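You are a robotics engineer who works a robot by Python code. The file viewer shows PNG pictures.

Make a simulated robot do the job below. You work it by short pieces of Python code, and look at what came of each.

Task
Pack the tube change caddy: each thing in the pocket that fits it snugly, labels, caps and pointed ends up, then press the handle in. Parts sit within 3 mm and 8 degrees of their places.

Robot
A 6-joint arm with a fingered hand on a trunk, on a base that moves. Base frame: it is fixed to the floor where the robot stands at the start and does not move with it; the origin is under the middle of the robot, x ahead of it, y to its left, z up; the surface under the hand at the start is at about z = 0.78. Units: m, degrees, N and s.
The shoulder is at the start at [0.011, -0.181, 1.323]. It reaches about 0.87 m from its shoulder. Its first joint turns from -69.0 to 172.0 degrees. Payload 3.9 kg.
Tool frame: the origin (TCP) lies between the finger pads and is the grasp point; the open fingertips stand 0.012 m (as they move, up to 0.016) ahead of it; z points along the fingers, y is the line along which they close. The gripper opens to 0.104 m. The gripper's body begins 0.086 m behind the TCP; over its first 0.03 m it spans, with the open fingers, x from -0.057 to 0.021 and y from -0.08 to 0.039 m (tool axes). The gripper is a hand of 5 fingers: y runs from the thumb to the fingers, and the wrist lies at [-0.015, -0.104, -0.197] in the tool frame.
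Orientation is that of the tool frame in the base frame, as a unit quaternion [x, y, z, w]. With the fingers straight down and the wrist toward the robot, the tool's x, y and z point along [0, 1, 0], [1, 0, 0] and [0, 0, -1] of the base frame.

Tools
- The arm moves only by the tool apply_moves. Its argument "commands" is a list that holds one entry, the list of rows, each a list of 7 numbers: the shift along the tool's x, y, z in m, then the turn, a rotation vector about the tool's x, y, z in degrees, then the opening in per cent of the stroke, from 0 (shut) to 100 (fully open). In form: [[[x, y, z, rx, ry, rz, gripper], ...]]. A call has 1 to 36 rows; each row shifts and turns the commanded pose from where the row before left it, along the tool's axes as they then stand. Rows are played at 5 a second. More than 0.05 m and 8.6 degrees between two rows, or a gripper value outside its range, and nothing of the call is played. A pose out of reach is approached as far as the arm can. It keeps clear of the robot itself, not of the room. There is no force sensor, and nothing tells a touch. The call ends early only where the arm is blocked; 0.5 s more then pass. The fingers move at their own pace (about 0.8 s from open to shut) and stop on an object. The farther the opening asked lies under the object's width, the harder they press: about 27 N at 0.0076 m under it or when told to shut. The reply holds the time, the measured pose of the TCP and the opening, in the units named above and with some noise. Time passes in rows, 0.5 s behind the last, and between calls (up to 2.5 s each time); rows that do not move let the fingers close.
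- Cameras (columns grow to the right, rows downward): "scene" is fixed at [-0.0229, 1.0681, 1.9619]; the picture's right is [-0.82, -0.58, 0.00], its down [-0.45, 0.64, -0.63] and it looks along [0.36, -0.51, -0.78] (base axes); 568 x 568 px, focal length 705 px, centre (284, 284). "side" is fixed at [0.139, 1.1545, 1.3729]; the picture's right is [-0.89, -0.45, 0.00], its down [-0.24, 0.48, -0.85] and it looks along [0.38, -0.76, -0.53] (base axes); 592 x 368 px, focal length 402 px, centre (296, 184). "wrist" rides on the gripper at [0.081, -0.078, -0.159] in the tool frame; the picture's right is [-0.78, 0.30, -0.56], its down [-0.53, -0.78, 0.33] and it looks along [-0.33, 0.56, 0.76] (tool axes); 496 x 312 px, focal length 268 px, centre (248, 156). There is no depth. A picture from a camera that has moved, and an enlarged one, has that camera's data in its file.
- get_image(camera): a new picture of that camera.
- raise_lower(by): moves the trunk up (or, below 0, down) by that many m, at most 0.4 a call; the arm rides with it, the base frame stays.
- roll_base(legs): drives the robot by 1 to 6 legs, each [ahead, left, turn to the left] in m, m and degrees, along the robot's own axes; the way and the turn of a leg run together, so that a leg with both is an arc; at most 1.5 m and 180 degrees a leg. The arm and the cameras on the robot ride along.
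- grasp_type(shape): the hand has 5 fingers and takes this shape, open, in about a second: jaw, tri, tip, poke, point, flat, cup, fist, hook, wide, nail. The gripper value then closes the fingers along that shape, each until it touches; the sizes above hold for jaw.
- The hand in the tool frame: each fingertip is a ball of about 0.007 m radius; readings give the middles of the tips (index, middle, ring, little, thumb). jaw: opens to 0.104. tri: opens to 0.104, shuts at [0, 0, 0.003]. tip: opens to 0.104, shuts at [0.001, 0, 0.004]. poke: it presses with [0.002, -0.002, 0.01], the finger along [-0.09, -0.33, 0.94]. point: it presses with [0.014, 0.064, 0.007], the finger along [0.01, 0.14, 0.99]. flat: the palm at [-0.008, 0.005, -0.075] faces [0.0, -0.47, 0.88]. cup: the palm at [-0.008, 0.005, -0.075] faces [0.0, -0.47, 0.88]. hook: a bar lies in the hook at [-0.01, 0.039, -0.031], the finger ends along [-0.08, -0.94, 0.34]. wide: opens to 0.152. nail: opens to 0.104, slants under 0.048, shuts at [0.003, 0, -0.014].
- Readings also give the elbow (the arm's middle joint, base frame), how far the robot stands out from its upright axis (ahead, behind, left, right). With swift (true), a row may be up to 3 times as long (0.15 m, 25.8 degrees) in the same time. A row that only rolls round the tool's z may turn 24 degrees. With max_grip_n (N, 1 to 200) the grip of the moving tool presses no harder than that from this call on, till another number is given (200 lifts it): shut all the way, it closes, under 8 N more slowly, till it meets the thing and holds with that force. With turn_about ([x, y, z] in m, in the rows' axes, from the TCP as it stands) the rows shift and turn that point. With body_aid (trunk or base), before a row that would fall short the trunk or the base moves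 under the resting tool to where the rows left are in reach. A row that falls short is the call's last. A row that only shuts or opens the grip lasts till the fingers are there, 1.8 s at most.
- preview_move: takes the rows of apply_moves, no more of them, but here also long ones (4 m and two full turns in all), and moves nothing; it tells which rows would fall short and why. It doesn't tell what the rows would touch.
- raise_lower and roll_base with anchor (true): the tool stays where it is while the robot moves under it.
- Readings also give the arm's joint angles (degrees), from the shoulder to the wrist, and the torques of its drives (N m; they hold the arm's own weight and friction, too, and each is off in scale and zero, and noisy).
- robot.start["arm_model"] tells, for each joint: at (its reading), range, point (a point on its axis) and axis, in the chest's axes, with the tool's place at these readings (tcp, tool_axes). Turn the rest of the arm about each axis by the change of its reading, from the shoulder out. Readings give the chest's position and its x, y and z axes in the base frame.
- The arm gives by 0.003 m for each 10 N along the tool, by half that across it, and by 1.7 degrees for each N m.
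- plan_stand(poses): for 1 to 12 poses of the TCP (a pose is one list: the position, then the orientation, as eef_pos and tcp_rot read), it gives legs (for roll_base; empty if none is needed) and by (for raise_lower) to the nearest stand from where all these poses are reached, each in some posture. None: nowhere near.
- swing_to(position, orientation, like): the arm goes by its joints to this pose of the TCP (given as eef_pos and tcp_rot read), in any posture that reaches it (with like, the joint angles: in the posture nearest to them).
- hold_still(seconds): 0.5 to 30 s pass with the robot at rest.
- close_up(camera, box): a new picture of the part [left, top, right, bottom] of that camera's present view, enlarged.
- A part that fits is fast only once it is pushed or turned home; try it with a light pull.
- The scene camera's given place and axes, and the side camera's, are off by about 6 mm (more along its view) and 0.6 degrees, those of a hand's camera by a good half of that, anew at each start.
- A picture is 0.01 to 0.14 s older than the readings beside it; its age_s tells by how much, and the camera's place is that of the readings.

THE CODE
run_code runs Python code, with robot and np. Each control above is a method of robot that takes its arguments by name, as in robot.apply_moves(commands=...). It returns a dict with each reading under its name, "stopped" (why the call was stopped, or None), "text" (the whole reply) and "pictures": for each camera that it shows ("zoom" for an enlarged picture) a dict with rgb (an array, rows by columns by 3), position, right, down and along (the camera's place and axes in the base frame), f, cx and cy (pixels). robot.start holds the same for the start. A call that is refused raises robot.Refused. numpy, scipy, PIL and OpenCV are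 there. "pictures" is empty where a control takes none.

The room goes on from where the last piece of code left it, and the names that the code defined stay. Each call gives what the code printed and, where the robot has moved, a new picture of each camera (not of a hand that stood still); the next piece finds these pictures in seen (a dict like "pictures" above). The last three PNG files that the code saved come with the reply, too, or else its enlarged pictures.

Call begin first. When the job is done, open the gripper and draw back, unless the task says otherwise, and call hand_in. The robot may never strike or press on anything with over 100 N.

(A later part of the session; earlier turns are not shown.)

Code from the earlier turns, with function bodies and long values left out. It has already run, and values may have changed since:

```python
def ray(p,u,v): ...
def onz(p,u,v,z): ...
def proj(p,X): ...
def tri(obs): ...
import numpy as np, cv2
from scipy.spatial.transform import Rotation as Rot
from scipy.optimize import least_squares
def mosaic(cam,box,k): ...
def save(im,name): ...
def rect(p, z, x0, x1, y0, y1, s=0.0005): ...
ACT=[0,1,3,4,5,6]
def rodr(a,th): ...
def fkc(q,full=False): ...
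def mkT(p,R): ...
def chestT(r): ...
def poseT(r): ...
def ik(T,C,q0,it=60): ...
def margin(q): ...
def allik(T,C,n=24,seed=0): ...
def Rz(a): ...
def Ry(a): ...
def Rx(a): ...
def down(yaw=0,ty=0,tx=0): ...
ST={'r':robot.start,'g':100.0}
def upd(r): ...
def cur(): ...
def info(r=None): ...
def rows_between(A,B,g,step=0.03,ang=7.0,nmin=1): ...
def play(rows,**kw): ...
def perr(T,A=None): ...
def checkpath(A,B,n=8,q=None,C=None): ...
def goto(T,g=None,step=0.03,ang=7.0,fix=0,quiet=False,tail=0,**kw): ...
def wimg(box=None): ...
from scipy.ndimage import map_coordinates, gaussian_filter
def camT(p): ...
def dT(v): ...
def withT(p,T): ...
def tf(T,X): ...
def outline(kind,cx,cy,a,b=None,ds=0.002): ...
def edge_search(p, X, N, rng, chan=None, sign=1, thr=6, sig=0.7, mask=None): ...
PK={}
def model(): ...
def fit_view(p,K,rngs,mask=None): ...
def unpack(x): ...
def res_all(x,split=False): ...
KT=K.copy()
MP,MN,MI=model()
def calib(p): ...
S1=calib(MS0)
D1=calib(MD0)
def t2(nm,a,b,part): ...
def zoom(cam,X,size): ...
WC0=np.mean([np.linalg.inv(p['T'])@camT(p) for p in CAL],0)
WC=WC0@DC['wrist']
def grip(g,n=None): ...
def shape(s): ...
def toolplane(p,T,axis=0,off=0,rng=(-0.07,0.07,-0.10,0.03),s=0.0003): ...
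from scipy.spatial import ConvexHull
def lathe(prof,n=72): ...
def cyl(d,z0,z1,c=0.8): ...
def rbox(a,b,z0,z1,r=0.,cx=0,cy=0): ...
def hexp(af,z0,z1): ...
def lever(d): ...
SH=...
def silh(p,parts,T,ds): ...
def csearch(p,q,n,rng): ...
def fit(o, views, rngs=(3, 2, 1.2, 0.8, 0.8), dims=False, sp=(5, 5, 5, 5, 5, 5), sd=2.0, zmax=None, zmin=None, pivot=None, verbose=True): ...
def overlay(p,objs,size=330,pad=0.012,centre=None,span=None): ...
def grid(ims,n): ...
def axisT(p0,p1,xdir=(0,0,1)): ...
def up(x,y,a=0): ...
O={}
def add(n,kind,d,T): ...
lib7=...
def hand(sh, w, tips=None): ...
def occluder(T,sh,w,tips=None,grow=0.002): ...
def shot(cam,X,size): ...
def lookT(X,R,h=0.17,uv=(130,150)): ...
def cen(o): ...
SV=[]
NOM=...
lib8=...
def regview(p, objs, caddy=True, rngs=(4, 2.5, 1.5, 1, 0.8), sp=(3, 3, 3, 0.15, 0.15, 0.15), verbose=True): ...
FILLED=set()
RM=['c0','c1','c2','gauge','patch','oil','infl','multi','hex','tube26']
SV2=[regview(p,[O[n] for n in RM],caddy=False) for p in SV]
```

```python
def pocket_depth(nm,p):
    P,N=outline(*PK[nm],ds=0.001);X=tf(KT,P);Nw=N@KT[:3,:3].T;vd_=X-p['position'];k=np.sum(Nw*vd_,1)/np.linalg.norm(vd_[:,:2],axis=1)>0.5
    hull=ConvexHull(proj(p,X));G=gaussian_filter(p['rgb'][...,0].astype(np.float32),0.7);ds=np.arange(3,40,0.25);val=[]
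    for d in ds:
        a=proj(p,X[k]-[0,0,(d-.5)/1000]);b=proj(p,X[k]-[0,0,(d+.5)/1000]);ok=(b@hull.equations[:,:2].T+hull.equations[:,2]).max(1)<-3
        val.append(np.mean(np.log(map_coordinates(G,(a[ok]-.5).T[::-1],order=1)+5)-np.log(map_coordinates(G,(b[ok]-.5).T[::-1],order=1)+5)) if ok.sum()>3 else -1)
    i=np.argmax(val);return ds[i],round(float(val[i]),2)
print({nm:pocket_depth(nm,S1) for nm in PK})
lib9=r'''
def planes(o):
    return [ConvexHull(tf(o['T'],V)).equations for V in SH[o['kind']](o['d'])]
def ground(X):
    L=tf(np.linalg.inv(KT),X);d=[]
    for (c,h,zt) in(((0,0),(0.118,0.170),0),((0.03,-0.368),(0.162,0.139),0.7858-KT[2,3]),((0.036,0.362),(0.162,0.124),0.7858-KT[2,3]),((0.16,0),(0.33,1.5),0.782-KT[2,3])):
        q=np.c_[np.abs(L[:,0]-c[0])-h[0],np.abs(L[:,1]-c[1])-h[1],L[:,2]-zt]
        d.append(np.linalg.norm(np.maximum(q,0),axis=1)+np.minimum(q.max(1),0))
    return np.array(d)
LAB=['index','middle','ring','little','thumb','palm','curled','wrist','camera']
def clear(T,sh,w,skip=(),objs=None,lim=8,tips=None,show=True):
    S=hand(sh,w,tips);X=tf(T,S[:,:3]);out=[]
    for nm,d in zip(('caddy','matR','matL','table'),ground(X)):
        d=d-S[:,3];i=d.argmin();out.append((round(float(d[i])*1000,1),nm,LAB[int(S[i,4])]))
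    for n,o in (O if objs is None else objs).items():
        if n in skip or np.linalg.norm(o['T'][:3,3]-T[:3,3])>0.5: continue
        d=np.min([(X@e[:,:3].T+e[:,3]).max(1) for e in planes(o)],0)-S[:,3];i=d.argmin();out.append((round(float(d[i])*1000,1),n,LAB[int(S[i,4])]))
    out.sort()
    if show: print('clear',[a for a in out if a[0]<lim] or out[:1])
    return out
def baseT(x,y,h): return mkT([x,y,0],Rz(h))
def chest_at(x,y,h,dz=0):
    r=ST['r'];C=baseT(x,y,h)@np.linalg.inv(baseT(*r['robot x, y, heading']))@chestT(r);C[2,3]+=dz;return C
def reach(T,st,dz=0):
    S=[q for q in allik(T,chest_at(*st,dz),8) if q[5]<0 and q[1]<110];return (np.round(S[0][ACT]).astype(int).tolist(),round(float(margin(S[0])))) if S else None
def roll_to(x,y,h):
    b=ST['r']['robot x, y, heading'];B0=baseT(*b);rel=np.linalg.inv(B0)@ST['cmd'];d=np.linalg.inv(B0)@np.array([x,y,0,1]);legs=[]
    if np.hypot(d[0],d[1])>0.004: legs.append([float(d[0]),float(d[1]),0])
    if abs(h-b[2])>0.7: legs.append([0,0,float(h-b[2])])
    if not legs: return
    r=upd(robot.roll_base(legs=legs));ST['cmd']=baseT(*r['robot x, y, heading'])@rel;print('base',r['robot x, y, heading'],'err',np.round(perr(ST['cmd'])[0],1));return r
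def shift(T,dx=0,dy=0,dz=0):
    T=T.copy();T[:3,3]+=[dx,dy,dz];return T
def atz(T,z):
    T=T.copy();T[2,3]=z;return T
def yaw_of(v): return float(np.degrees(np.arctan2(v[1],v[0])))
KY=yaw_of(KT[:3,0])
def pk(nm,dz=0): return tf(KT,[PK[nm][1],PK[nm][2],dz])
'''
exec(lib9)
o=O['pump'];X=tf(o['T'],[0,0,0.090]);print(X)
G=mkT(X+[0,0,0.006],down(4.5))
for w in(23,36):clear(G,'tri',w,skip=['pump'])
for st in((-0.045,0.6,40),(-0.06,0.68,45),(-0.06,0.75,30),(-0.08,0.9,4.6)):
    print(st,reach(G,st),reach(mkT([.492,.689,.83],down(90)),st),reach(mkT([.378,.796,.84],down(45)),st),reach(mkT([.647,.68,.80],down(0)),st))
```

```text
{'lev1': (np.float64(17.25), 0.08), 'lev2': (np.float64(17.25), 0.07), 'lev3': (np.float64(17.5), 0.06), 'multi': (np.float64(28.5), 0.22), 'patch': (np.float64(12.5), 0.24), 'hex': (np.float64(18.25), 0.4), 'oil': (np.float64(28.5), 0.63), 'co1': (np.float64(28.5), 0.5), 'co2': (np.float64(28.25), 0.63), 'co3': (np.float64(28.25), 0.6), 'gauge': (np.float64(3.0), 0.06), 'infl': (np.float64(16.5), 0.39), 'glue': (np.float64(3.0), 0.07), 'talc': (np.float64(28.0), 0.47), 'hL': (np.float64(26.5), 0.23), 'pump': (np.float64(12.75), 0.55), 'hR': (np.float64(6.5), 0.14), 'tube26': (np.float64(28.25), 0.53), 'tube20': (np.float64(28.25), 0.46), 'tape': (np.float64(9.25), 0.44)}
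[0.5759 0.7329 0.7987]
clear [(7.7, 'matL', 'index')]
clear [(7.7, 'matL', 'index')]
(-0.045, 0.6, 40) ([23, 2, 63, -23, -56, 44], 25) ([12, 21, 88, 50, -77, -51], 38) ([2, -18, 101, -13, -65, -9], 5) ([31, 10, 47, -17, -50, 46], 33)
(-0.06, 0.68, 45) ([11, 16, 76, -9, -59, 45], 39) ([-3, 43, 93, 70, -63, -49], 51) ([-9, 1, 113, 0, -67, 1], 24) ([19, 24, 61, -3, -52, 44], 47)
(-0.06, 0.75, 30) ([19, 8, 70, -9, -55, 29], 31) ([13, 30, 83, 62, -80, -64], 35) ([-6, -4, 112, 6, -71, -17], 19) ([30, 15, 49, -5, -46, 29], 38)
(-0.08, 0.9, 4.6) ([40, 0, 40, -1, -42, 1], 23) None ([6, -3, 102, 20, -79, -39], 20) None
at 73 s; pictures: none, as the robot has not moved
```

```python
DEP=dict(lev1=28.3,lev2=28.3,lev3=28.3,multi=28.3,patch=12.5,hex=18.2,oil=28.3,co1=28.3,co2=28.3,co3=28.3,gauge=28.3,infl=16.5,glue=28.3,talc=28.3,hL=28.3,hR=28.3,pump=12.6,tube26=28.3,tube20=28.3,tape=9.2)
STM=(-0.045,0.60,4.6);STL=(-0.06,0.72,40)
goto(mkT([0.47,0.38,0.98],down(4.6)))
roll_to(*STL)
LM=['tube20','tape','talc','glue','pump','A','B','C']
LV_=[]
for X,yaw in(((0.57,0.73,0.79),10),((0.45,0.73,0.79),20),((0.50,0.76,0.79),70)):
    T=lookT(X,down(yaw),0.16);goto(T,tail=2);p=shot('wrist',X,0.2);LV_.append(regview(p,[O[n] for n in LM],caddy=False))
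save(grid([cv2.resize(p['rgb'],None,fx=1.2,fy=1.2,interpolation=cv2.INTER_CUBIC) for p in LV_],2),'t')
```

```text
err mm [ 1.8  3.2 -1.6] deg [-0.25  0.07 -0.18] w 0.0979 J [ 16   8   0 112   7 -91   3]
STOPPED: stopped in leg 2: the robot was blocked (the scanner: something stands in the base's way); the commanded pose is now the measured one
base [-0.0633, 0.7208, 10.8] err [ 2.1  7.1 -1. ]
err mm [-0.1  9.1 -1.7] deg [-0.46 -0.37  0.02] w 0.0979 J [ 25  -5   0  93  -5 -81   0]
view offset [ 0.6 -1.  -0.3] [ 0.23 -0.22  0.05] n 1165 res 0.11
err mm [-0.7  5.6 -1. ] deg [-0.23 -0.12  0.46] w 0.0979 J [  9  -8   0 117  -1 -89 -10]
view offset [-0.4 -0.1  0.4] [ 0.26 -0.02  0.16] n 1407 res 0.18
err mm [ 0.5  7.8 -1.4] deg [-0.27 -0.19  0.04] w 0.0979 J [ 42   4   0  69  35 -91 -54]
view offset [-1.1  1.3 -0.2] [ 0.19 -0.03  0.04] n 1259 res 0.14
at 85 s; pictures: scene, wrist, side, t.png
```

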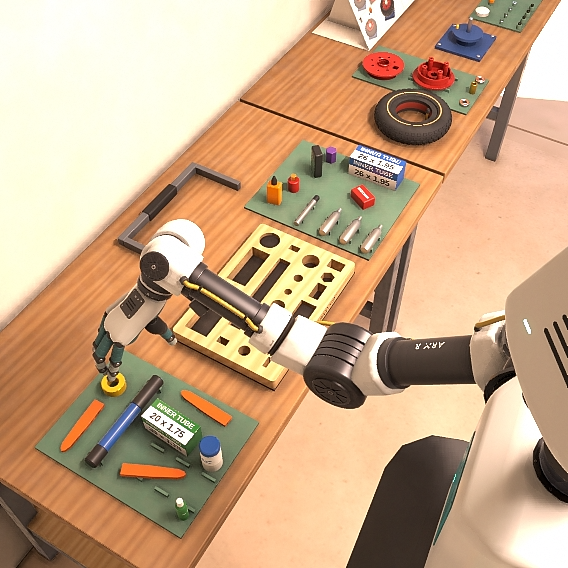

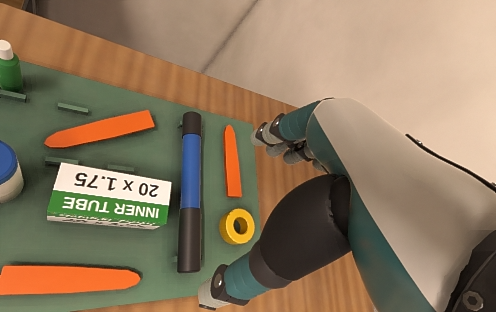

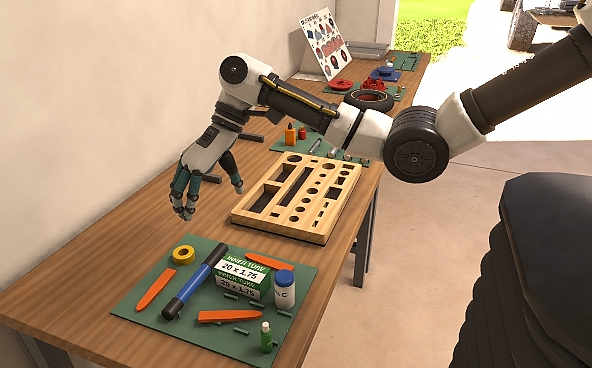

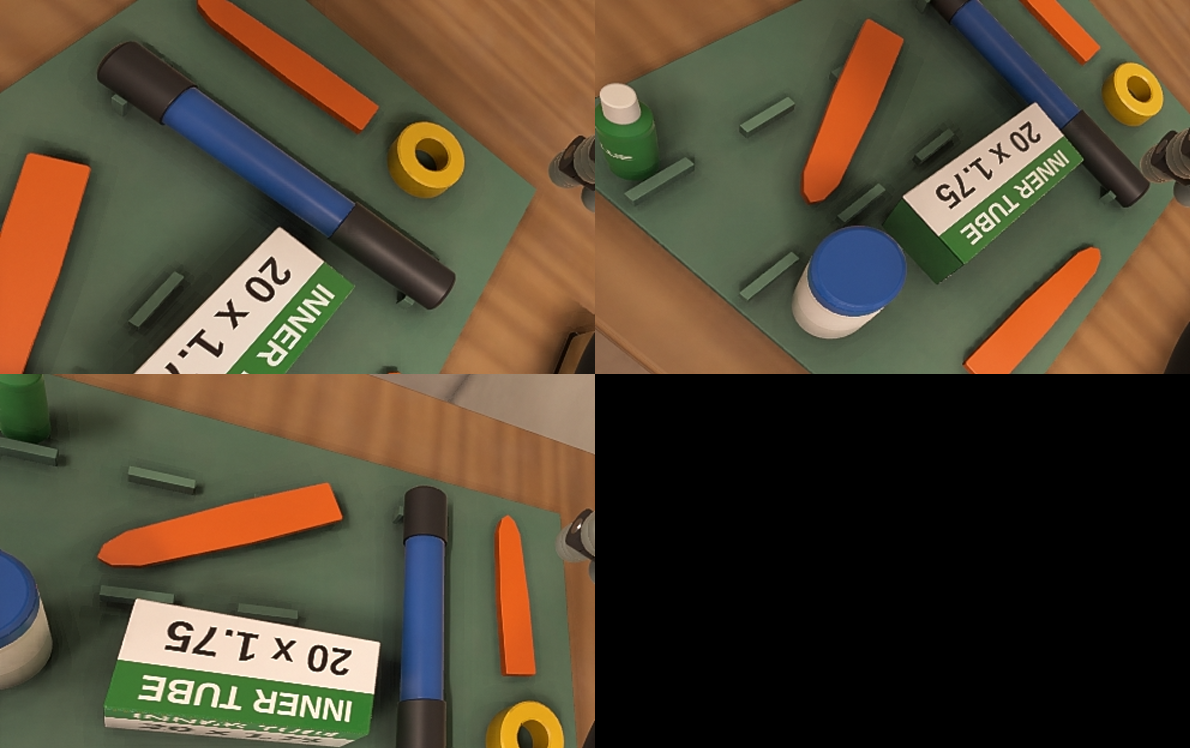

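```python
ST['cmd']=cur()
def roll_to(x,y,h):
    b=ST['r']['robot x, y, heading'];B0=baseT(*b);rel=np.linalg.inv(B0)@ST['cmd'];d=np.linalg.inv(B0)@np.array([x,y,0,1]);legs=[]
    if np.hypot(d[0],d[1])>0.004: legs.append([float(d[0]),float(d[1]),0])
    if abs(h-b[2])>0.7: legs.append([0,0,float(h-b[2])])
    if not legs: return
    r=upd(robot.roll_base(legs=legs));ST['cmd']=baseT(*r['robot x, y, heading'])@rel
    print('base',r['robot x, y, heading'],'err',np.round(perr(ST['cmd'])[0],1))
    if r.get('stopped'): ST['cmd']=cur();raise RuntimeError('base stopped')
    return r
ims=[]
for P,yaw,ty,tx in(((0.36,0.66,1.02),100,0,0),((0.36,0.62,1.02),100,-30,0),((0.33,0.55,1.05),60,-40,0),((0.33,0.50,1.02),20,-20,30)):
    try:
        goto(mkT(P,down(yaw,ty,tx)));ims.append(wimg()['rgb'])
    except RuntimeError as e: print(e)
save(grid(ims,2),'t');print(ST['r']['text'])
```

```text
path not reachable q=[  23.    8.    0.  119.   59. -115.  -50.] m=0.0 e=0.0538
err mm [ 1.9 -2.   1.9] deg [-0.08  0.24  0.48] w 0.0979 J [  2  23   0 138  55 -93 -66]
path not reachable q=[-11.   2.   0. 144.   8. -90. -58.] m=0.0 e=0.0678
path not reachable q=[  18.   -3.    0.  121.  -27. -115.  -28.] m=0.0 e=0.0505
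time_s: 87.1
eef_pos: [0.3581, 0.622, 1.0181]
tcp_rot: [-0.08, 0.962, 0.022, 0.26]
gripper_width: 0.0979
shape: jaw
fingertips: [[0.0064, 0.0582, 0.0038], [-0.0107, 0.0583, 0.0037], [-0.0273, 0.0603, 0.0004], [-0.0432, 0.056, -0.0188], [-0.0002, -0.0588, 0.0018]]
joint angles: [1.8, 23.0, 0.0, 138.0, 55.0, -92.6, -65.7]
joint torques: [4.24, 6.37, 0.06, 4.05, -0.18, 0.61, 0.07]
elbow: [0.0413, 0.4246, 1.0199]
joints allow a turn about the tool's z of: [50.0, -20.0]
trunk travel left (down, up): [-0.425, 0.032]
robot x, y, heading: [-0.0633, 0.7208, 10.8]
stands out: [0.433, 0.286, 0.284, 0.38]
chest position: [-0.0908, 0.7113, 1.322]
chest axes: [[0.9824, 0.1867, -0.004], [-0.1867, 0.9824, 0.0023], [0.0043, -0.0015, 1.0]]
at 87 s; pictures: scene, wrist, side, t.png
```

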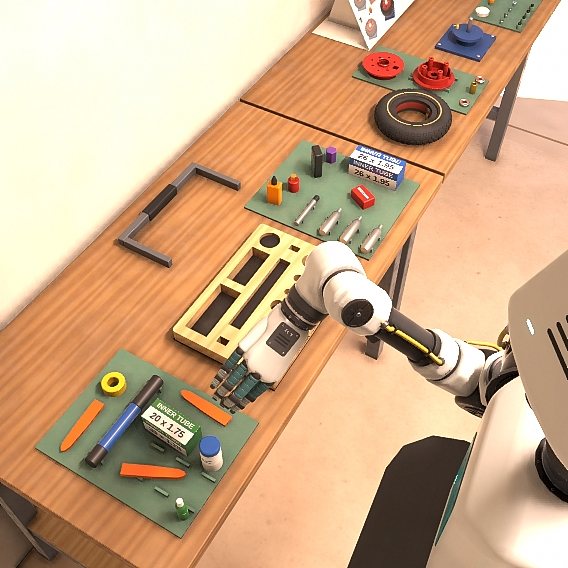

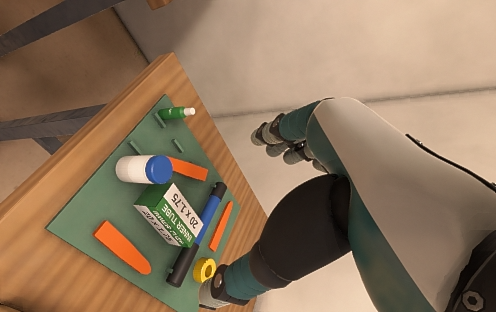

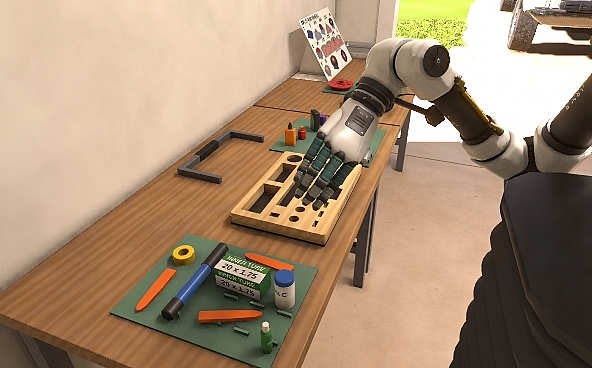

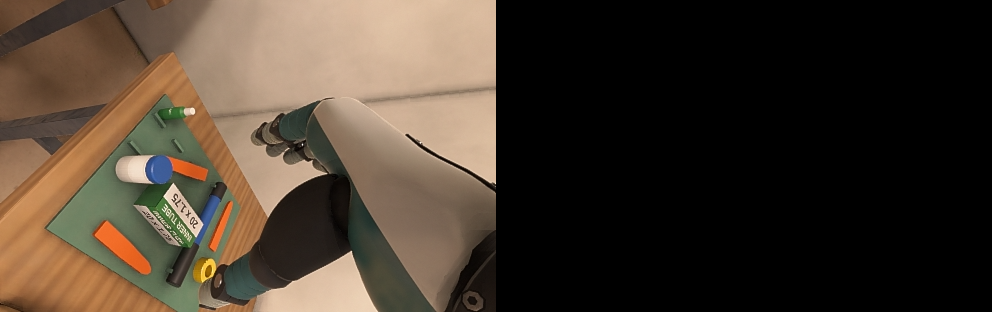

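```python
p1=calib(wimg());print(onz(p1,160,8,0.75),onz(p1,170,0,0.78),onz(p1,172,53,0.78),onz(p1,52,152,0.0))
ims=[]
for P,yaw,ty,tx in(((0.33,0.70,1.02),125,-30,0),((0.30,0.72,1.02),135,-40,0),((0.33,0.72,1.02),115,-45,15)):
    try:
        goto(mkT(P,down(yaw,ty,tx)));ims.append(calib(wimg()))
    except RuntimeError as e: print(e)
if ims: save(grid([p['rgb'] for p in ims],2),'t')
```

```text
[0.2539 0.9494 0.75  ] [0.2482 0.9466 0.78  ] [0.3168 0.8905 0.78  ] [0.5484 0.9231 0.    ]
path not reachable q=[  11.    3.    0.  133.   57. -115.  -85.] m=0.0 e=0.0116
err mm [ 0.7 -2.2  1.1] deg [-0.09 -0.07  0.29] w 0.0979 J [   4    2    0  137   62 -114  -97]
path not reachable q=[   1.  -23.    0.  140.    2. -108. -124.] m=0.0 e=0.0904
at 89 s; pictures: scene, wrist, side, t.png
```

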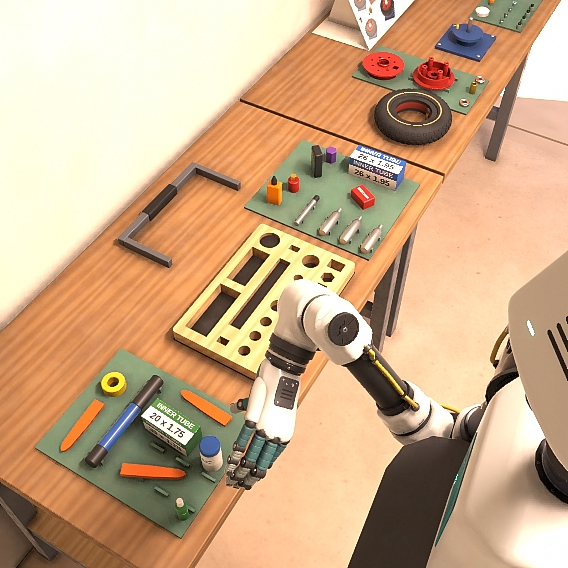

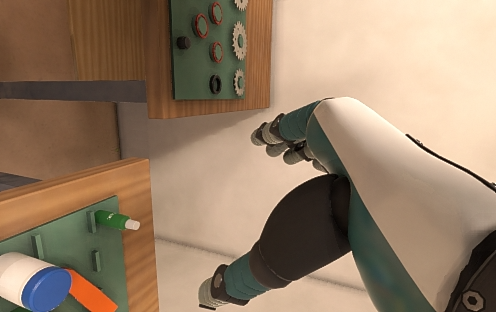

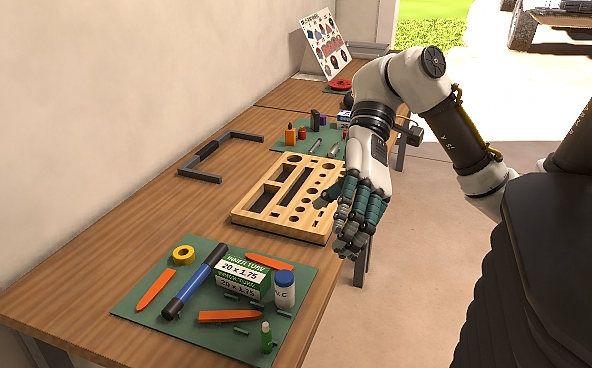

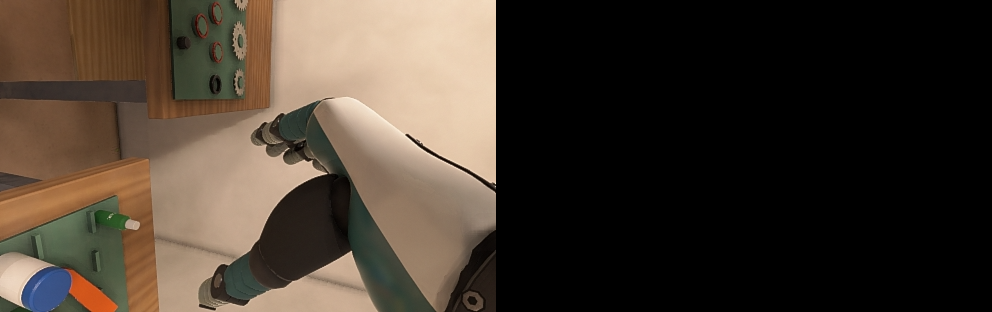

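```python
goto(mkT([0.40,0.55,1.0],down(80,-20)));goto(mkT([0.45,0.55,0.98],down(15)))
STL=(-0.045,0.60,38)
roll_to(*STL)
shape('tri');grip(38,15)
o=O['pump'];X=tf(o['T'],[0,0,0.092]);G=mkT(X+[0,0,0.006],down(4.5))
goto(shift(G,dz=0.06),tail=2)
p=regview(shot('wrist',X+[0,0.03,0],0.16),[O[n] for n in LM],caddy=False)
# small-step response
for d in([1,0,0],[1,0,0],[-1,0,0],[-1,0,0],[0,1,0],[0,1,0],[0,-1,0],[0,-1,0],[0,0,1],[0,0,-1]):
    a=cur();goto(shift(ST['cmd'],*np.array(d)/1000),quiet=True);print(d,np.round((cur()[:3,3]-a[:3,3])*1000,1))
save(overlay(p,O['pump'],500),'t')
```

```text
err mm [ 1.4  1.3 -0.8] deg [0.19 0.23 0.29] w 0.0979 J [  3  36   0 129  56 -83 -47]
err mm [-0.2 -1.4  1.7] deg [-0.07 -0.09  0.46] w 0.0979 J [ 12  11   0 117  12 -91   2]
base [-0.0458, 0.5993, 37.6] err [-1.2 -0.4  1.5]
w 0.0384 [[9.3, 27.0, 4.0], [-8.8, 26.9, 5.3], [-25.3, -6.9, -54.8], [-37.3, -8.8, -61.9], [0.3, -26.5, 2.8]]
err mm [-1.9 -0.6 -0.9] deg [-0.16 -0.01  0.04] w 0.0391 J [ 25  -1   0  73 -22 -66  37]
view offset [ 0.9  0.6 -1. ] [ 0.11 -0.29 -0.08] n 666 res 0.1
[1, 0, 0] [ 0.3  0.2 -0.1]
[1, 0, 0] [ 1.6 -0.5 -0.5]
[-1, 0, 0] [-1.5  1.2 -0.9]
[-1, 0, 0] [-2.2 -1.2 -0.5]
[0, 1, 0] [1.  1.4 0. ]
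[0, 1, 0] [-0.2  0.1  0.1]
[0, -1, 0] [ 0.   0.  -0.1]
[0, -1, 0] [-0.1 -1.2  1.6]
[0, 0, 1] [ 0.  -0.1 -0.1]
[0, 0, -1] [0. 0. 0.]
at 105 s; pictures: scene, wrist, side, t.png
```

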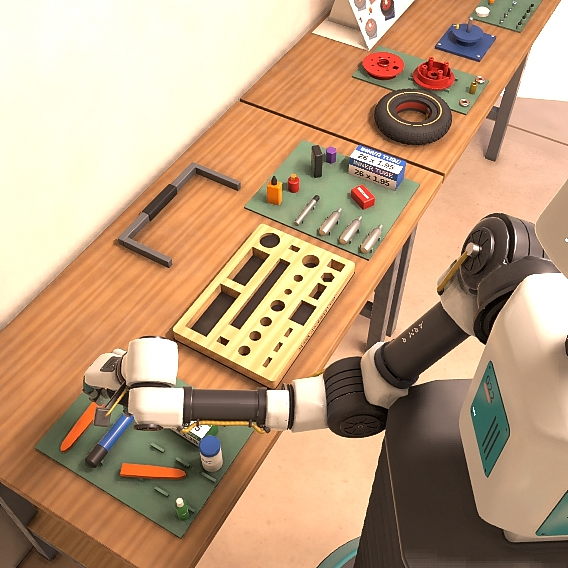

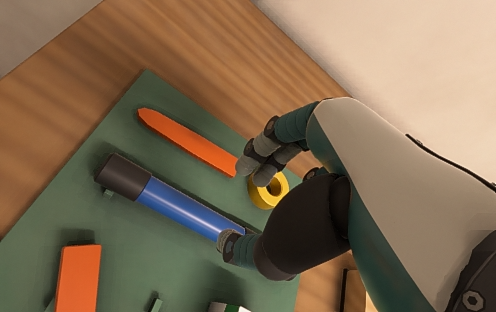

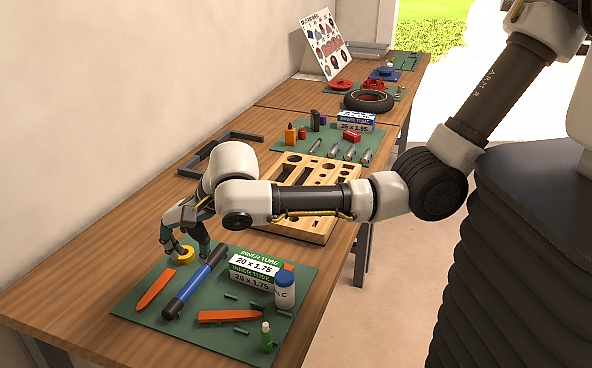

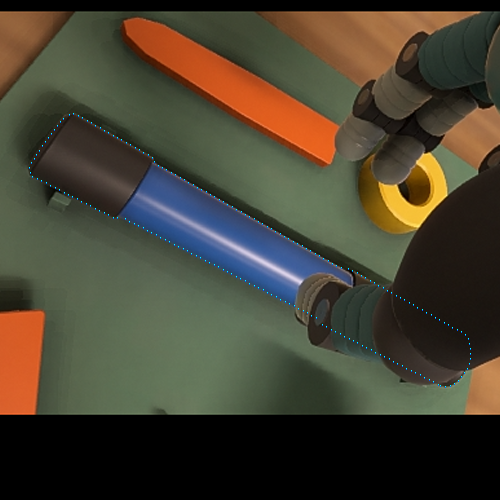

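```python
def resync(T=None):
    T=cur() if T is None else T
    r=upd(robot.swing_to(position=T[:3,3].tolist(),orientation=Rot.from_matrix(T[:3,:3]).as_quat().tolist(),like=ST['r']['joint angles']));ST['cmd']=T.copy();return r
def jac():
    r=ST['r'];C=chestT(r);F,P,A=fkc(np.array(r['joint angles']),True);P=tf(C,P);A=A@C[:3,:3].T;x=(C@F)[:3,3]
    return np.vstack([np.cross(A,x-P).T,A.T])
def fine():
    p=robot.get_image(camera='wrist')['pictures']['wrist'];T=camT(p)@np.linalg.inv(WC0);T[:3,3]=ST['r']['eef_pos'];return T
def jerr(T,A):
    dp,dr=perr(T,A);return np.degrees(np.linalg.solve(jac(),np.r_[dp/1000,np.radians(dr)]))
def rep(s): 
    A=fine();print(s,np.round(perr(ST['cmd'],A)[0],1),np.round(jerr(ST['cmd'],A),2))
H=mkT([0.56,0.70,0.93],down(4.5));goto(H,quiet=True);resync(H);rep('sync')
for d in([0,0,20],[20,0,0],[-20,0,0],[0,20,0],[0,-20,0],[0,0,-20]):
    goto(shift(H,*np.array(d)/1000),quiet=True);goto(H,quiet=True,step=0.005);rep(str(d))
    upd(robot.hold_still(seconds=2));rep('   wait')
```

```text
sync [ 0.2 -1.   0.2] [ 0.08  0.1  -0.03  0.03 -0.25 -0.02]
[0, 0, 20] [-0.3 -0.2 -1.1] [-0.01 -0.08 -0.19 -0.21  0.03 -0.02]
   wait [-0.3 -0.3 -1. ] [ 0.01 -0.07 -0.19 -0.2  -0.02 -0.03]
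[20, 0, 0] [0.9 1.1 1.4] [ 0.48 -0.14 -0.41 -0.27 -0.32 -0.13]
   wait [0.8 0.9 1. ] [ 0.43 -0.12 -0.4  -0.26 -0.27 -0.1 ]
[-20, 0, 0] [ 1.  -0.2 -0.4] [ 0.29  0.07 -0.44 -0.01 -0.13 -0.08]
   wait [ 1.  -0.1 -0.4] [ 0.31  0.07 -0.46  0.01 -0.15 -0.09]
[0, 20, 0] [-0.5 -0.8  0.5] [-0.   -0.05  0.1  -0.21 -0.25 -0.12]
   wait [-0.6 -1.   0.3] [-0.04 -0.    0.14 -0.12 -0.26 -0.12]
[0, -20, 0] [-1.6 -0.3 -0.3] [-0.18 -0.19  0.21 -0.31 -0.15 -0.01]
   wait [-1.6 -0.3 -0.4] [-0.18 -0.19  0.19 -0.31 -0.13 -0.01]
[0, 0, -20] [ 0.9 -0.1 -1.6] [ 0.11 -0.01 -0.51 -0.21  0.23  0.12]
   wait [ 0.9 -0.1 -1.4] [ 0.11 -0.   -0.47 -0.21  0.22  0.13]
at 131 s; pictures: scene, wrist, side
```

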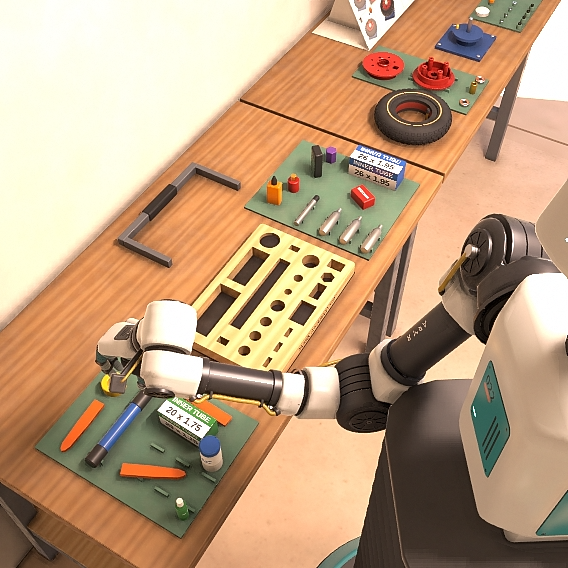

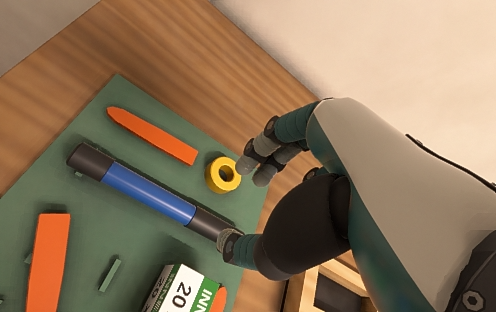

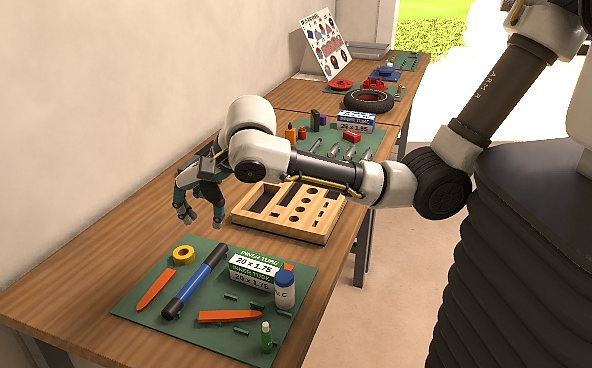

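```python
def via(Ts,g=None,**kw):
    if g is not None: ST['g']=float(g)
    rows=[];A=ST['cmd']
    for B in Ts: rows+=rows_between(A,B,ST['g']);A=B
    r=play(rows,**kw);ST['cmd']=A.copy()
    if r.get('stopped'): ST['cmd']=cur();print(r['text']);raise RuntimeError('stopped')
    return r
def twist(T,v): return mkT(T[:3,3]+v[:3],Rot.from_rotvec(v[3:]).as_matrix()@T[:3,:3])
for d in([0,0],[0,0],[1,0],[2,0],[0,1],[0,2],[-1,-1]):
    T=shift(H,d[0]/1000,d[1]/1000)
    via([shift(T,dz=z/1000) for z in(15,15,12,9,6,3,0)]);rep('above '+str(d))
J=jac();w=J@np.radians([0.5,0.35,-0.6,0.4,0.4,0.3]);print('wiggle',w[:3]*1000)
for d in([0,0],[1,0],[2,0],[0,1],[0,2],[-1,-1]):
    T=shift(H,d[0]/1000,d[1]/1000)
    via([twist(T,w*a) for a in(1.2,1.2,-1,-1,.8,.8,-.6,-.6,.45,.45,-.3,-.3,.15,.15,0)]);rep('wiggle '+str(d))
```

```text
above [0, 0] [-0.8  0.1  0. ] [-0.09 -0.17  0.09 -0.31 -0.02  0.08]
above [0, 0] [0.5 0.3 0.1] [ 0.17 -0.04 -0.23 -0.12 -0.03 -0.02]
above [1, 0] [ 0.6 -0.7  0.3] [ 0.04  0.08 -0.03 -0.04 -0.03  0.05]
above [2, 0] [ 1.3 -0.1  0. ] [ 0.19  0.09 -0.3   0.01  0.07 -0.01]
above [0, 1] [ 0.1  1.  -1.3] [ 0.07 -0.2  -0.41 -0.37  0.26  0.12]
above [0, 2] [ 0.4 -0.4  0.2] [ 0.1   0.02 -0.12 -0.12 -0.11  0.08]
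above [-1, -1] [ 0.   0.2 -1.1] [ 0.01 -0.13 -0.27 -0.32  0.16  0.13]
wiggle [4.3235 0.9587 1.2721]
wiggle [0, 0] [0.3 0.9 0.8] [ 0.15 -0.05 -0.05  0.01 -0.07  0.12]
wiggle [1, 0] [-0.9 -0.3 -1. ] [-0.07 -0.03 -0.01  0.01 -0.11 -0.02]
wiggle [2, 0] [ 0.  -0.7  1.3] [-0.02 -0.02  0.21 -0.19 -0.14 -0.12]
wiggle [0, 1] [0.6 0.3 1.6] [ 0.19  0.07  0.06  0.18 -0.23 -0.05]
wiggle [0, 2] [-0.8  0.   1.3] [-0.06 -0.01  0.38  0.13 -0.26 -0.06]
wiggle [-1, -1] [ 0.  -0.5 -0.1] [ 0.01  0.01 -0.03 -0.07 -0.06 -0.11]
at 162 s; pictures: scene, wrist, side
```

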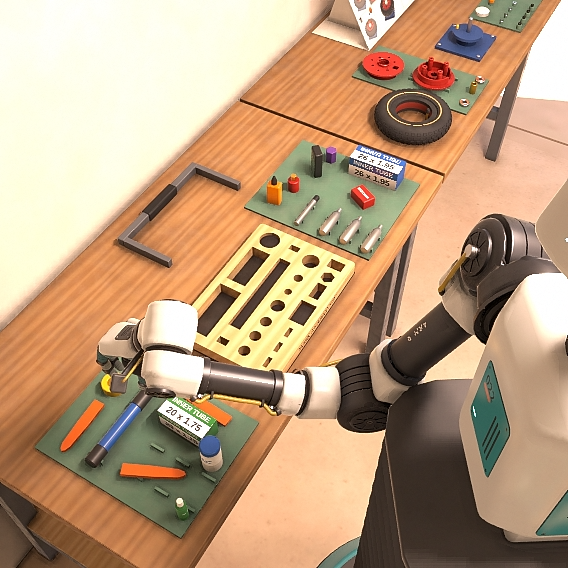

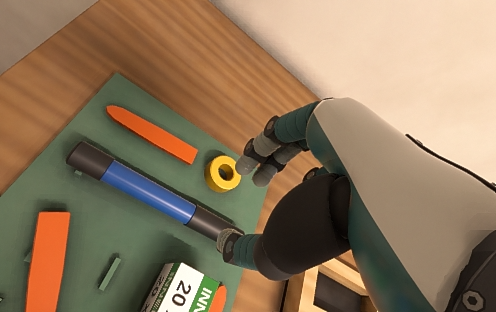

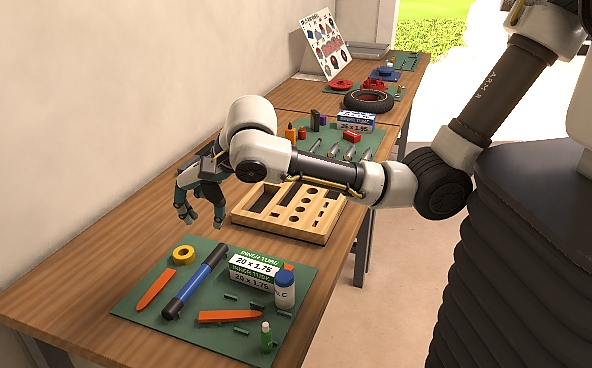

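```python
def wshot(X,size,useCmd=True):
    p=shot('wrist',X,size);p['Tr']=cur()
    if useCmd:
        p=withT(p,ST['cmd']@WC);p['T']=ST['cmd'].copy();r=ST['r']
        if 'occ' in p:p['occ']=occluder(p['T'],r['shape'],r['gripper_width']*1000,r['fingertips'])
    return p
for d in([0,0,0],[1,0,0],[2,0,0],[2,1,0],[2,2,0],[2,2,1],[2,2,0],[1,1,0],[0,0,0]):
    goto(shift(H,*np.array(d)/1000),quiet=True)
    p=wshot((0.57,0.76,0.79),0.2);q=regview(p,[O[n] for n in LM],caddy=False,verbose=False,sp=(3,3,3,.3,.3,.3))
    dp,dr=perr(fine(),ST['cmd']);print(d,'true-cmd',np.round(q['x'],2),' read-cmd',np.round(dp,1),np.round(dr,2))
```

```text
[0, 0, 0] true-cmd [ 1.38 -0.12 -0.69  0.34 -0.14  0.07]  read-cmd [-1.  -1.2 -0.5] [0.11 0.06 0.05]
[1, 0, 0] true-cmd [ 1.64 -0.19 -1.52  0.35 -0.19  0.07]  read-cmd [ 0.  -0.8 -1.5] [0.12 0.05 0.04]
[2, 0, 0] true-cmd [ 0.24 -0.1  -1.04  0.36 -0.21  0.06]  read-cmd [-1.3 -0.7 -1. ] [0.12 0.04 0.05]
[2, 1, 0] true-cmd [ 1.58 -0.14 -0.79  0.36 -0.28  0.05]  read-cmd [ 0.1 -0.8 -0.3] [ 0.13 -0.02 -0.03]
[2, 2, 0] true-cmd [ 1.21 -0.41 -1.27  0.42 -0.2   0.07]  read-cmd [-0.2 -0.7 -0.5] [ 0.19 -0.01 -0.05]
[2, 2, 1] true-cmd [ 1.48  0.22 -1.63  0.34 -0.28  0.04]  read-cmd [ 0.3 -0.1 -1.3] [0.13 0.   0.03]
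[2, 2, 0] true-cmd [ 1.35 -0.01 -1.31  0.38 -0.25  0.06]  read-cmd [ 0.6  0.3 -1. ] [ 0.08  0.05 -0.05]
[1, 1, 0] true-cmd [ 0.98  0.27 -1.31  0.33 -0.3   0.05]  read-cmd [-0.1 -0.1 -0.7] [ 0.18 -0.03  0.04]
[0, 0, 0] true-cmd [ 1.76  0.04 -1.08  0.35 -0.18  0.07]  read-cmd [ 0.6 -1.  -0.3] [0.13 0.03 0.01]
at 167 s; pictures: scene, wrist, side, 242_zoom.png, 245_zoom.png, 248_zoom.png
```

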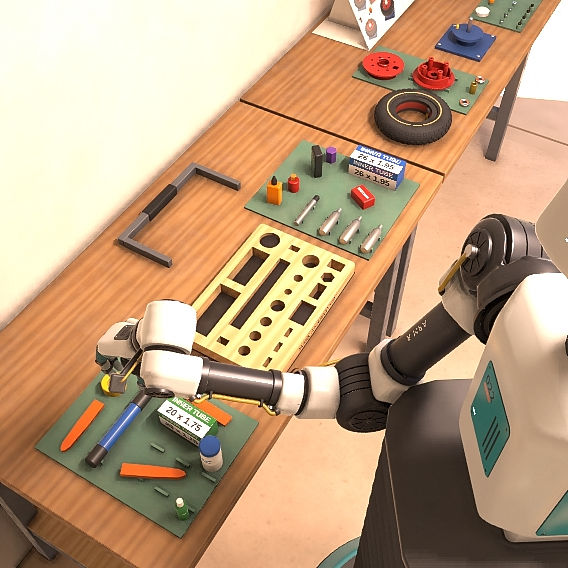

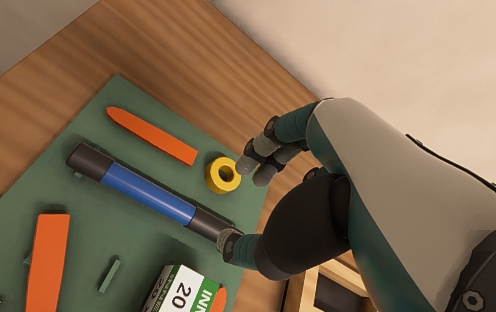

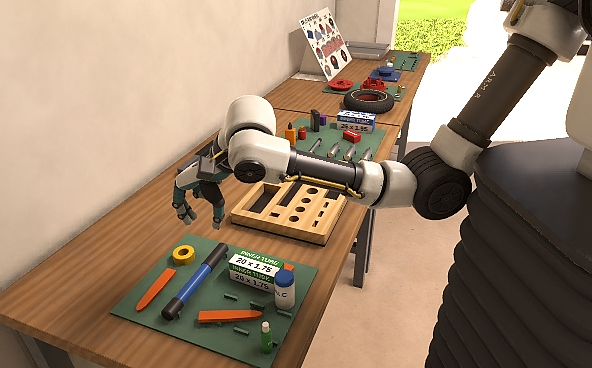

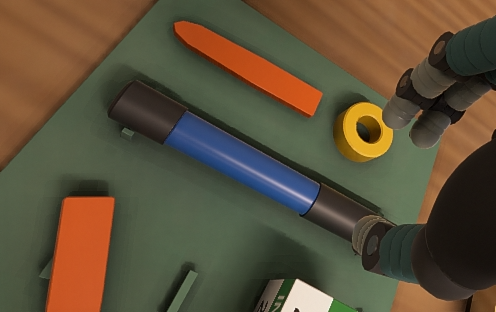

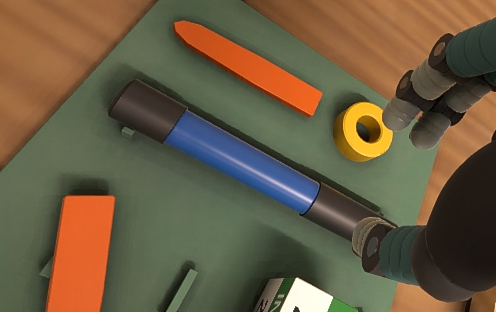

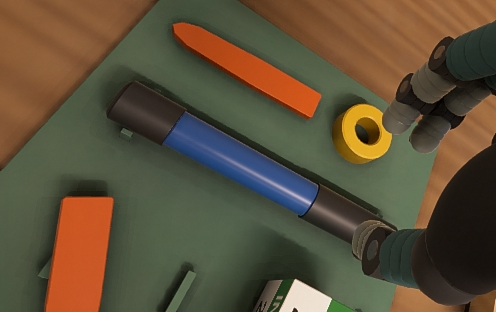

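```python
def near(X,skip=(),R=0.25): return [o for n,o in O.items() if n not in skip and np.linalg.norm(cen(o)-X)<R]
def hover_fix(G,h=0.04,look=None,size=0.2,skip=(),verbose=True):
    goto(shift(G,dz=h),tail=1,quiet=True,step=0.02)
    X=G[:3,3]+G[:3,0]*0.04 if look is None else look
    p=wshot(X,size);q=regview(p,near(G[:3,3],skip),caddy=np.linalg.norm(G[:2,3]-KT[:2,3])<0.33,verbose=verbose,sp=(3,3,3,.3,.3,.3))
    dp,dr=perr(cur(),ST['cmd'])
    if verbose: print('read-cmd',np.round(dp,1),np.round(dr,2))
    return q['x'][:3]/1000,q
def views3(X,size=0.13,wsize=0.13): return [shot('scene',X,size),shot('side',X,size),wshot(X,wsize)]
def crop(p,X,span,size=400):
    c=proj(p,X);k=p['f']/((np.array(X)-p['position'])@p['along']);s=size/(span*k)
    return cv2.warpAffine(p['rgb'],np.array([[s,0,size/2-s*c[0]+.5*s-.5],[0,s,size/2-s*c[1]+.5*s-.5]]),(size,size),flags=cv2.INTER_CUBIC)
def peek(X,span=0.11,name='t'):
    vs=views3(X,span,span);save(np.hstack([crop(p,X,span) for p in vs]),name);return vs
o=O['pump'];X=tf(o['T'],[0,0,0.092]);G=mkT(X+[0,0,0.0065],down(4.5))
off,q=hover_fix(G)
goto(shift(G,*(-off)),step=0.01);vs=peek(X)
```

```text
view offset [ 0.5 -0.  -1.1] [ 0.1  -0.13 -0.11] n 568 res 0.14
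read-cmd [-2.5 -0.8 -0.3] [ 0.08  0.08 -0.04]
err mm [-0.2  2.5  0.7] deg [-0.08  0.08  0.04] w 0.0391 J [ 24  -1   0  62 -25 -56  42]
at 170 s; pictures: scene, wrist, side, t.png
```

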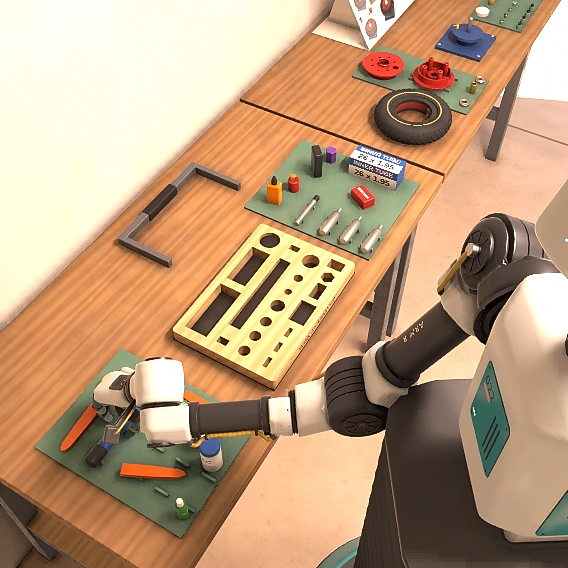

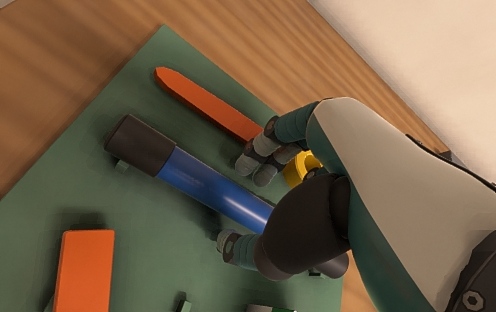

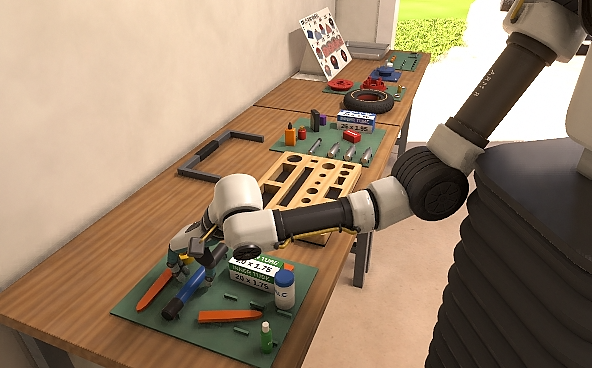

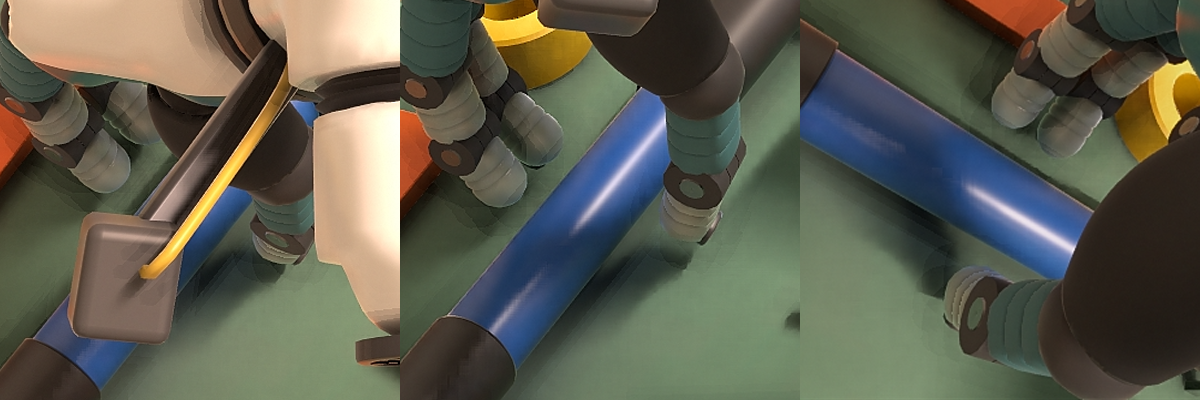

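```python
goto(shift(ST['cmd'],dz=-0.0015),quiet=True);grip(0,15)
lib10=r'''
HELD={}
def attach(n): HELD.clear();HELD.update(n=n,rel=np.linalg.inv(ST['cmd'])@O[n]['T'])
def held(): return dict(O[HELD['n']],T=ST['cmd']@HELD['rel'])
def measure(span=None,rngs=(4,2.5,1.5,1,0.8),sp=(4,4,4,4,4,4),cams=('scene','side','wrist'),focus=None,show=True,extra=[],**kw):
    o=held();X=cen(o) if focus is None else focus;V=tf(o['T'],np.vstack(SH[o['kind']](o['d'])))
    span=span or max(0.09,np.linalg.norm(V.max(0)-V.min(0))*0.85+0.02);vs=[]
    for c in cams:
        if c=='wrist':
            oc=np.linalg.norm(X[:2]-KT[:2,3])<0.33
            p=wshot(X,max(span,0.13));hocc=p['occ'];hull=[ConvexHull(proj(p,tf(o['T'],v))).equations for v in SH[o['kind']](o['d'])]
            def occ2(pp,q,Z): return hocc(pp,q,Z)|np.any([(q@e[:,:2].T+e[:,2]).max(1)<8 for e in hull],0)
            p['occ']=occ2;q=regview(p,near(X,[HELD['n']]),caddy=oc,sp=(1.5,1.5,1.5,.2,.2,.2));r=ST['r']
            q['occ']=occluder(q['E']@ST['cmd'],r['shape'],r['gripper_width']*1000,r['fingertips']);vs.append(q)
        else: vs.append(shot(c,X,span))
    o2=fit(o,vs,rngs=rngs,sp=sp,**kw);HELD['rel']=np.linalg.inv(ST['cmd'])@o2['T'];HELD['vs']=vs;O[HELD['n']]['T']=o2['T']
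    if show: save(np.hstack([overlay(p,[o2]+extra,400) for p in vs]),'t')
    return o2
'''
exec(lib10)
attach('pump')
goto(shift(ST['cmd'],dz=0.03),step=0.008);o=measure();print(o['T'],ST['r']['gripper_width'])
```

```text
w 0.0172 [[8.1, 15.3, 3.9], [-8.5, 15.7, 4.1], [-24.8, -7.6, -60.1], [-35.8, -7.9, -65.8], [-0.1, -17.5, 2.8]]
err mm [0.1 1.  0.1] deg [-0.08  0.08  0.04] w 0.0172 J [ 24  -1   0  68 -23 -61  39]
view offset [ 1.7 -0.5  0.2] [ 0.12  0.1  -0.  ] n 314 res 0.06
pump dx [ 0.5  0.5  1.1  0.6  2.3 -0. ] p [569.4 823.2 830.7]  res [(212, 0.1), (344, 0.09), (219, 0.12)]
[[ 0.0237 -0.9966  0.0784  0.5694]
 [-0.0081 -0.0786 -0.9969  0.8232]
 [ 0.9997  0.023  -0.01    0.8307]
 [ 0.      0.      0.      1.    ]] 0.0172
at 173 s; pictures: scene, wrist, side, t.png
```

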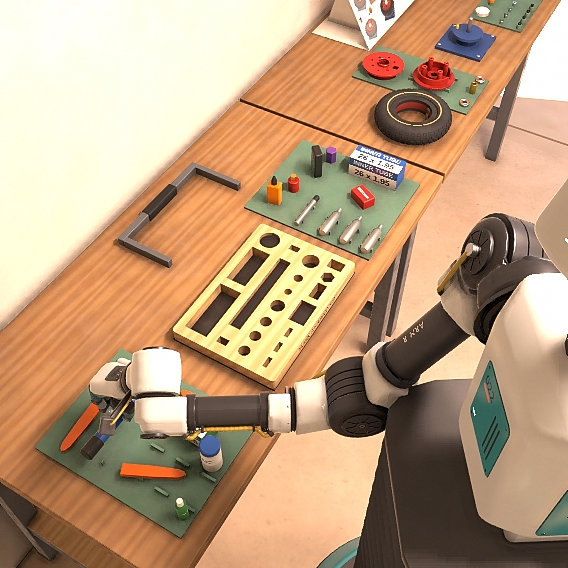

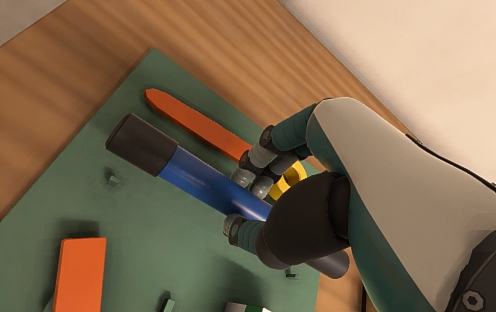

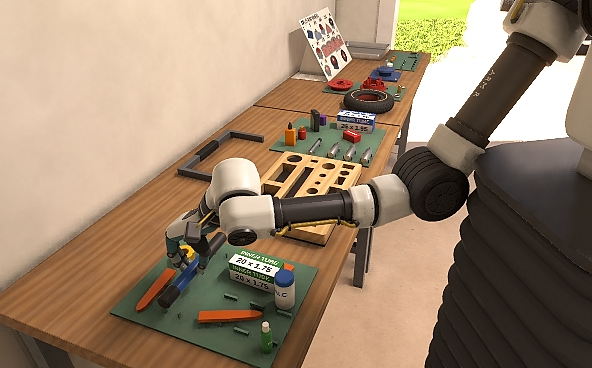

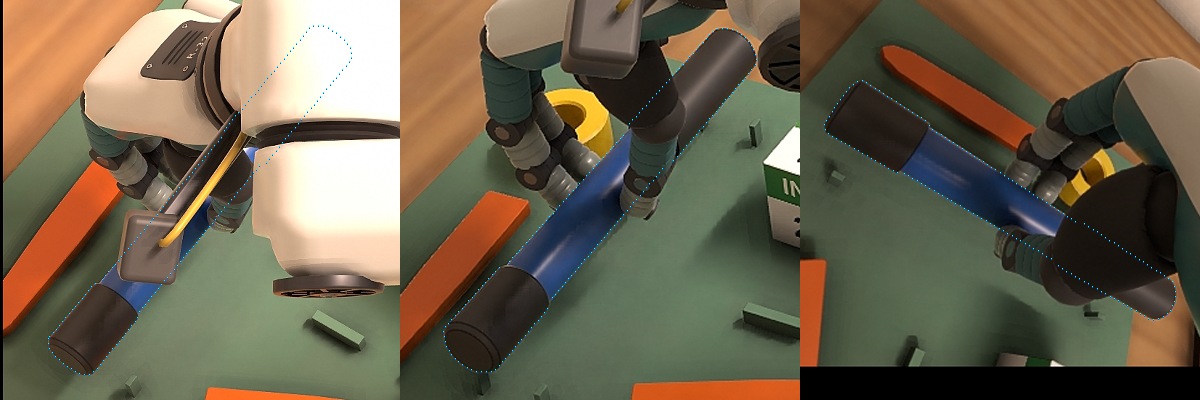

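```python
lib11=r'''
SYM={'box':180,'rbox':180,'oil':180,'hex':60,'lever':180,'handle':180}
def seat(o,pkt,dz=0.):
    # pose of o, seated in the pocket (dz above), nearest to its present orientation
    R=o['T'][:3,:3];b=pk(pkt,-DEP[pkt]/1000+dz)
    if o['kind']=='pump':
        a=KT[:3,1]*np.sign(KT[:3,1]@R[:,2]);R2=minrot(R[:,2],a)@R
        return mkT(b+[0,0,0.0129]-a*0.1,R2)
    R2=minrot(R[:,2],np.array([0,0,1.]))@R
    if o['kind'] in SYM:
        s=SYM[o['kind']];y=yaw_of(R2[:,0])-KY;R2=Rz(KY+s*np.round(y/s))
    return mkT(b,R2)
def minrot(a,b):
    v=np.cross(a,b);s=np.linalg.norm(v)
    return np.eye(3) if s<1e-9 else rodr(v/s,np.arctan2(s,a@b))
def tool_for(To): return To@np.linalg.inv(HELD['rel'])
def offs(o,pkt):
    S=seat(o,pkt);ref=[0,0,0.1] if o['kind']=='pump' else [0,0,0]
    d=KT[:3,:3].T@(tf(o['T'],ref)-tf(S,ref))*1000;rv=np.degrees(KT[:3,:3].T@Rot.from_matrix(o['T'][:3,:3]@S[:3,:3].T).as_rotvec())
    print(f'{o["name"]} vs {pkt}: xy {np.round(d[:2],1)} above seat {d[2]:.1f} (rim {d[2]-DEP[pkt]:.1f}) rot {np.round(rv,1)}');return d,rv
def over(pkt,h,**kw):
    # h: bottom above the rim in mm
    return goto(tool_for(seat(held(),pkt,(DEP[pkt]+h)/1000)),**kw)
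'''
exec(lib11)
goto(atz(ST['cmd'],0.92))
over('pump',70);over('pump',4,step=0.015,tail=1)
o=measure();offs(o,'pump')
```

```text
err mm [0.6 3.1 2.4] deg [-0.25  0.07  0.04] w 0.0172 J [ 26  -1   0  82 -21 -76  33]
Traceback (most recent call last):
  File "code29", line 27, in <module>
    over('pump',70);over('pump',4,step=0.015,tail=1)
    ~~~~^^^^^^^^^^^
RuntimeError: path not reachable q=[-56.  90.   0. 103.   7. -32. 109.] m=10.3 e=0.0406
at 174 s; pictures: scene, wrist, side
```

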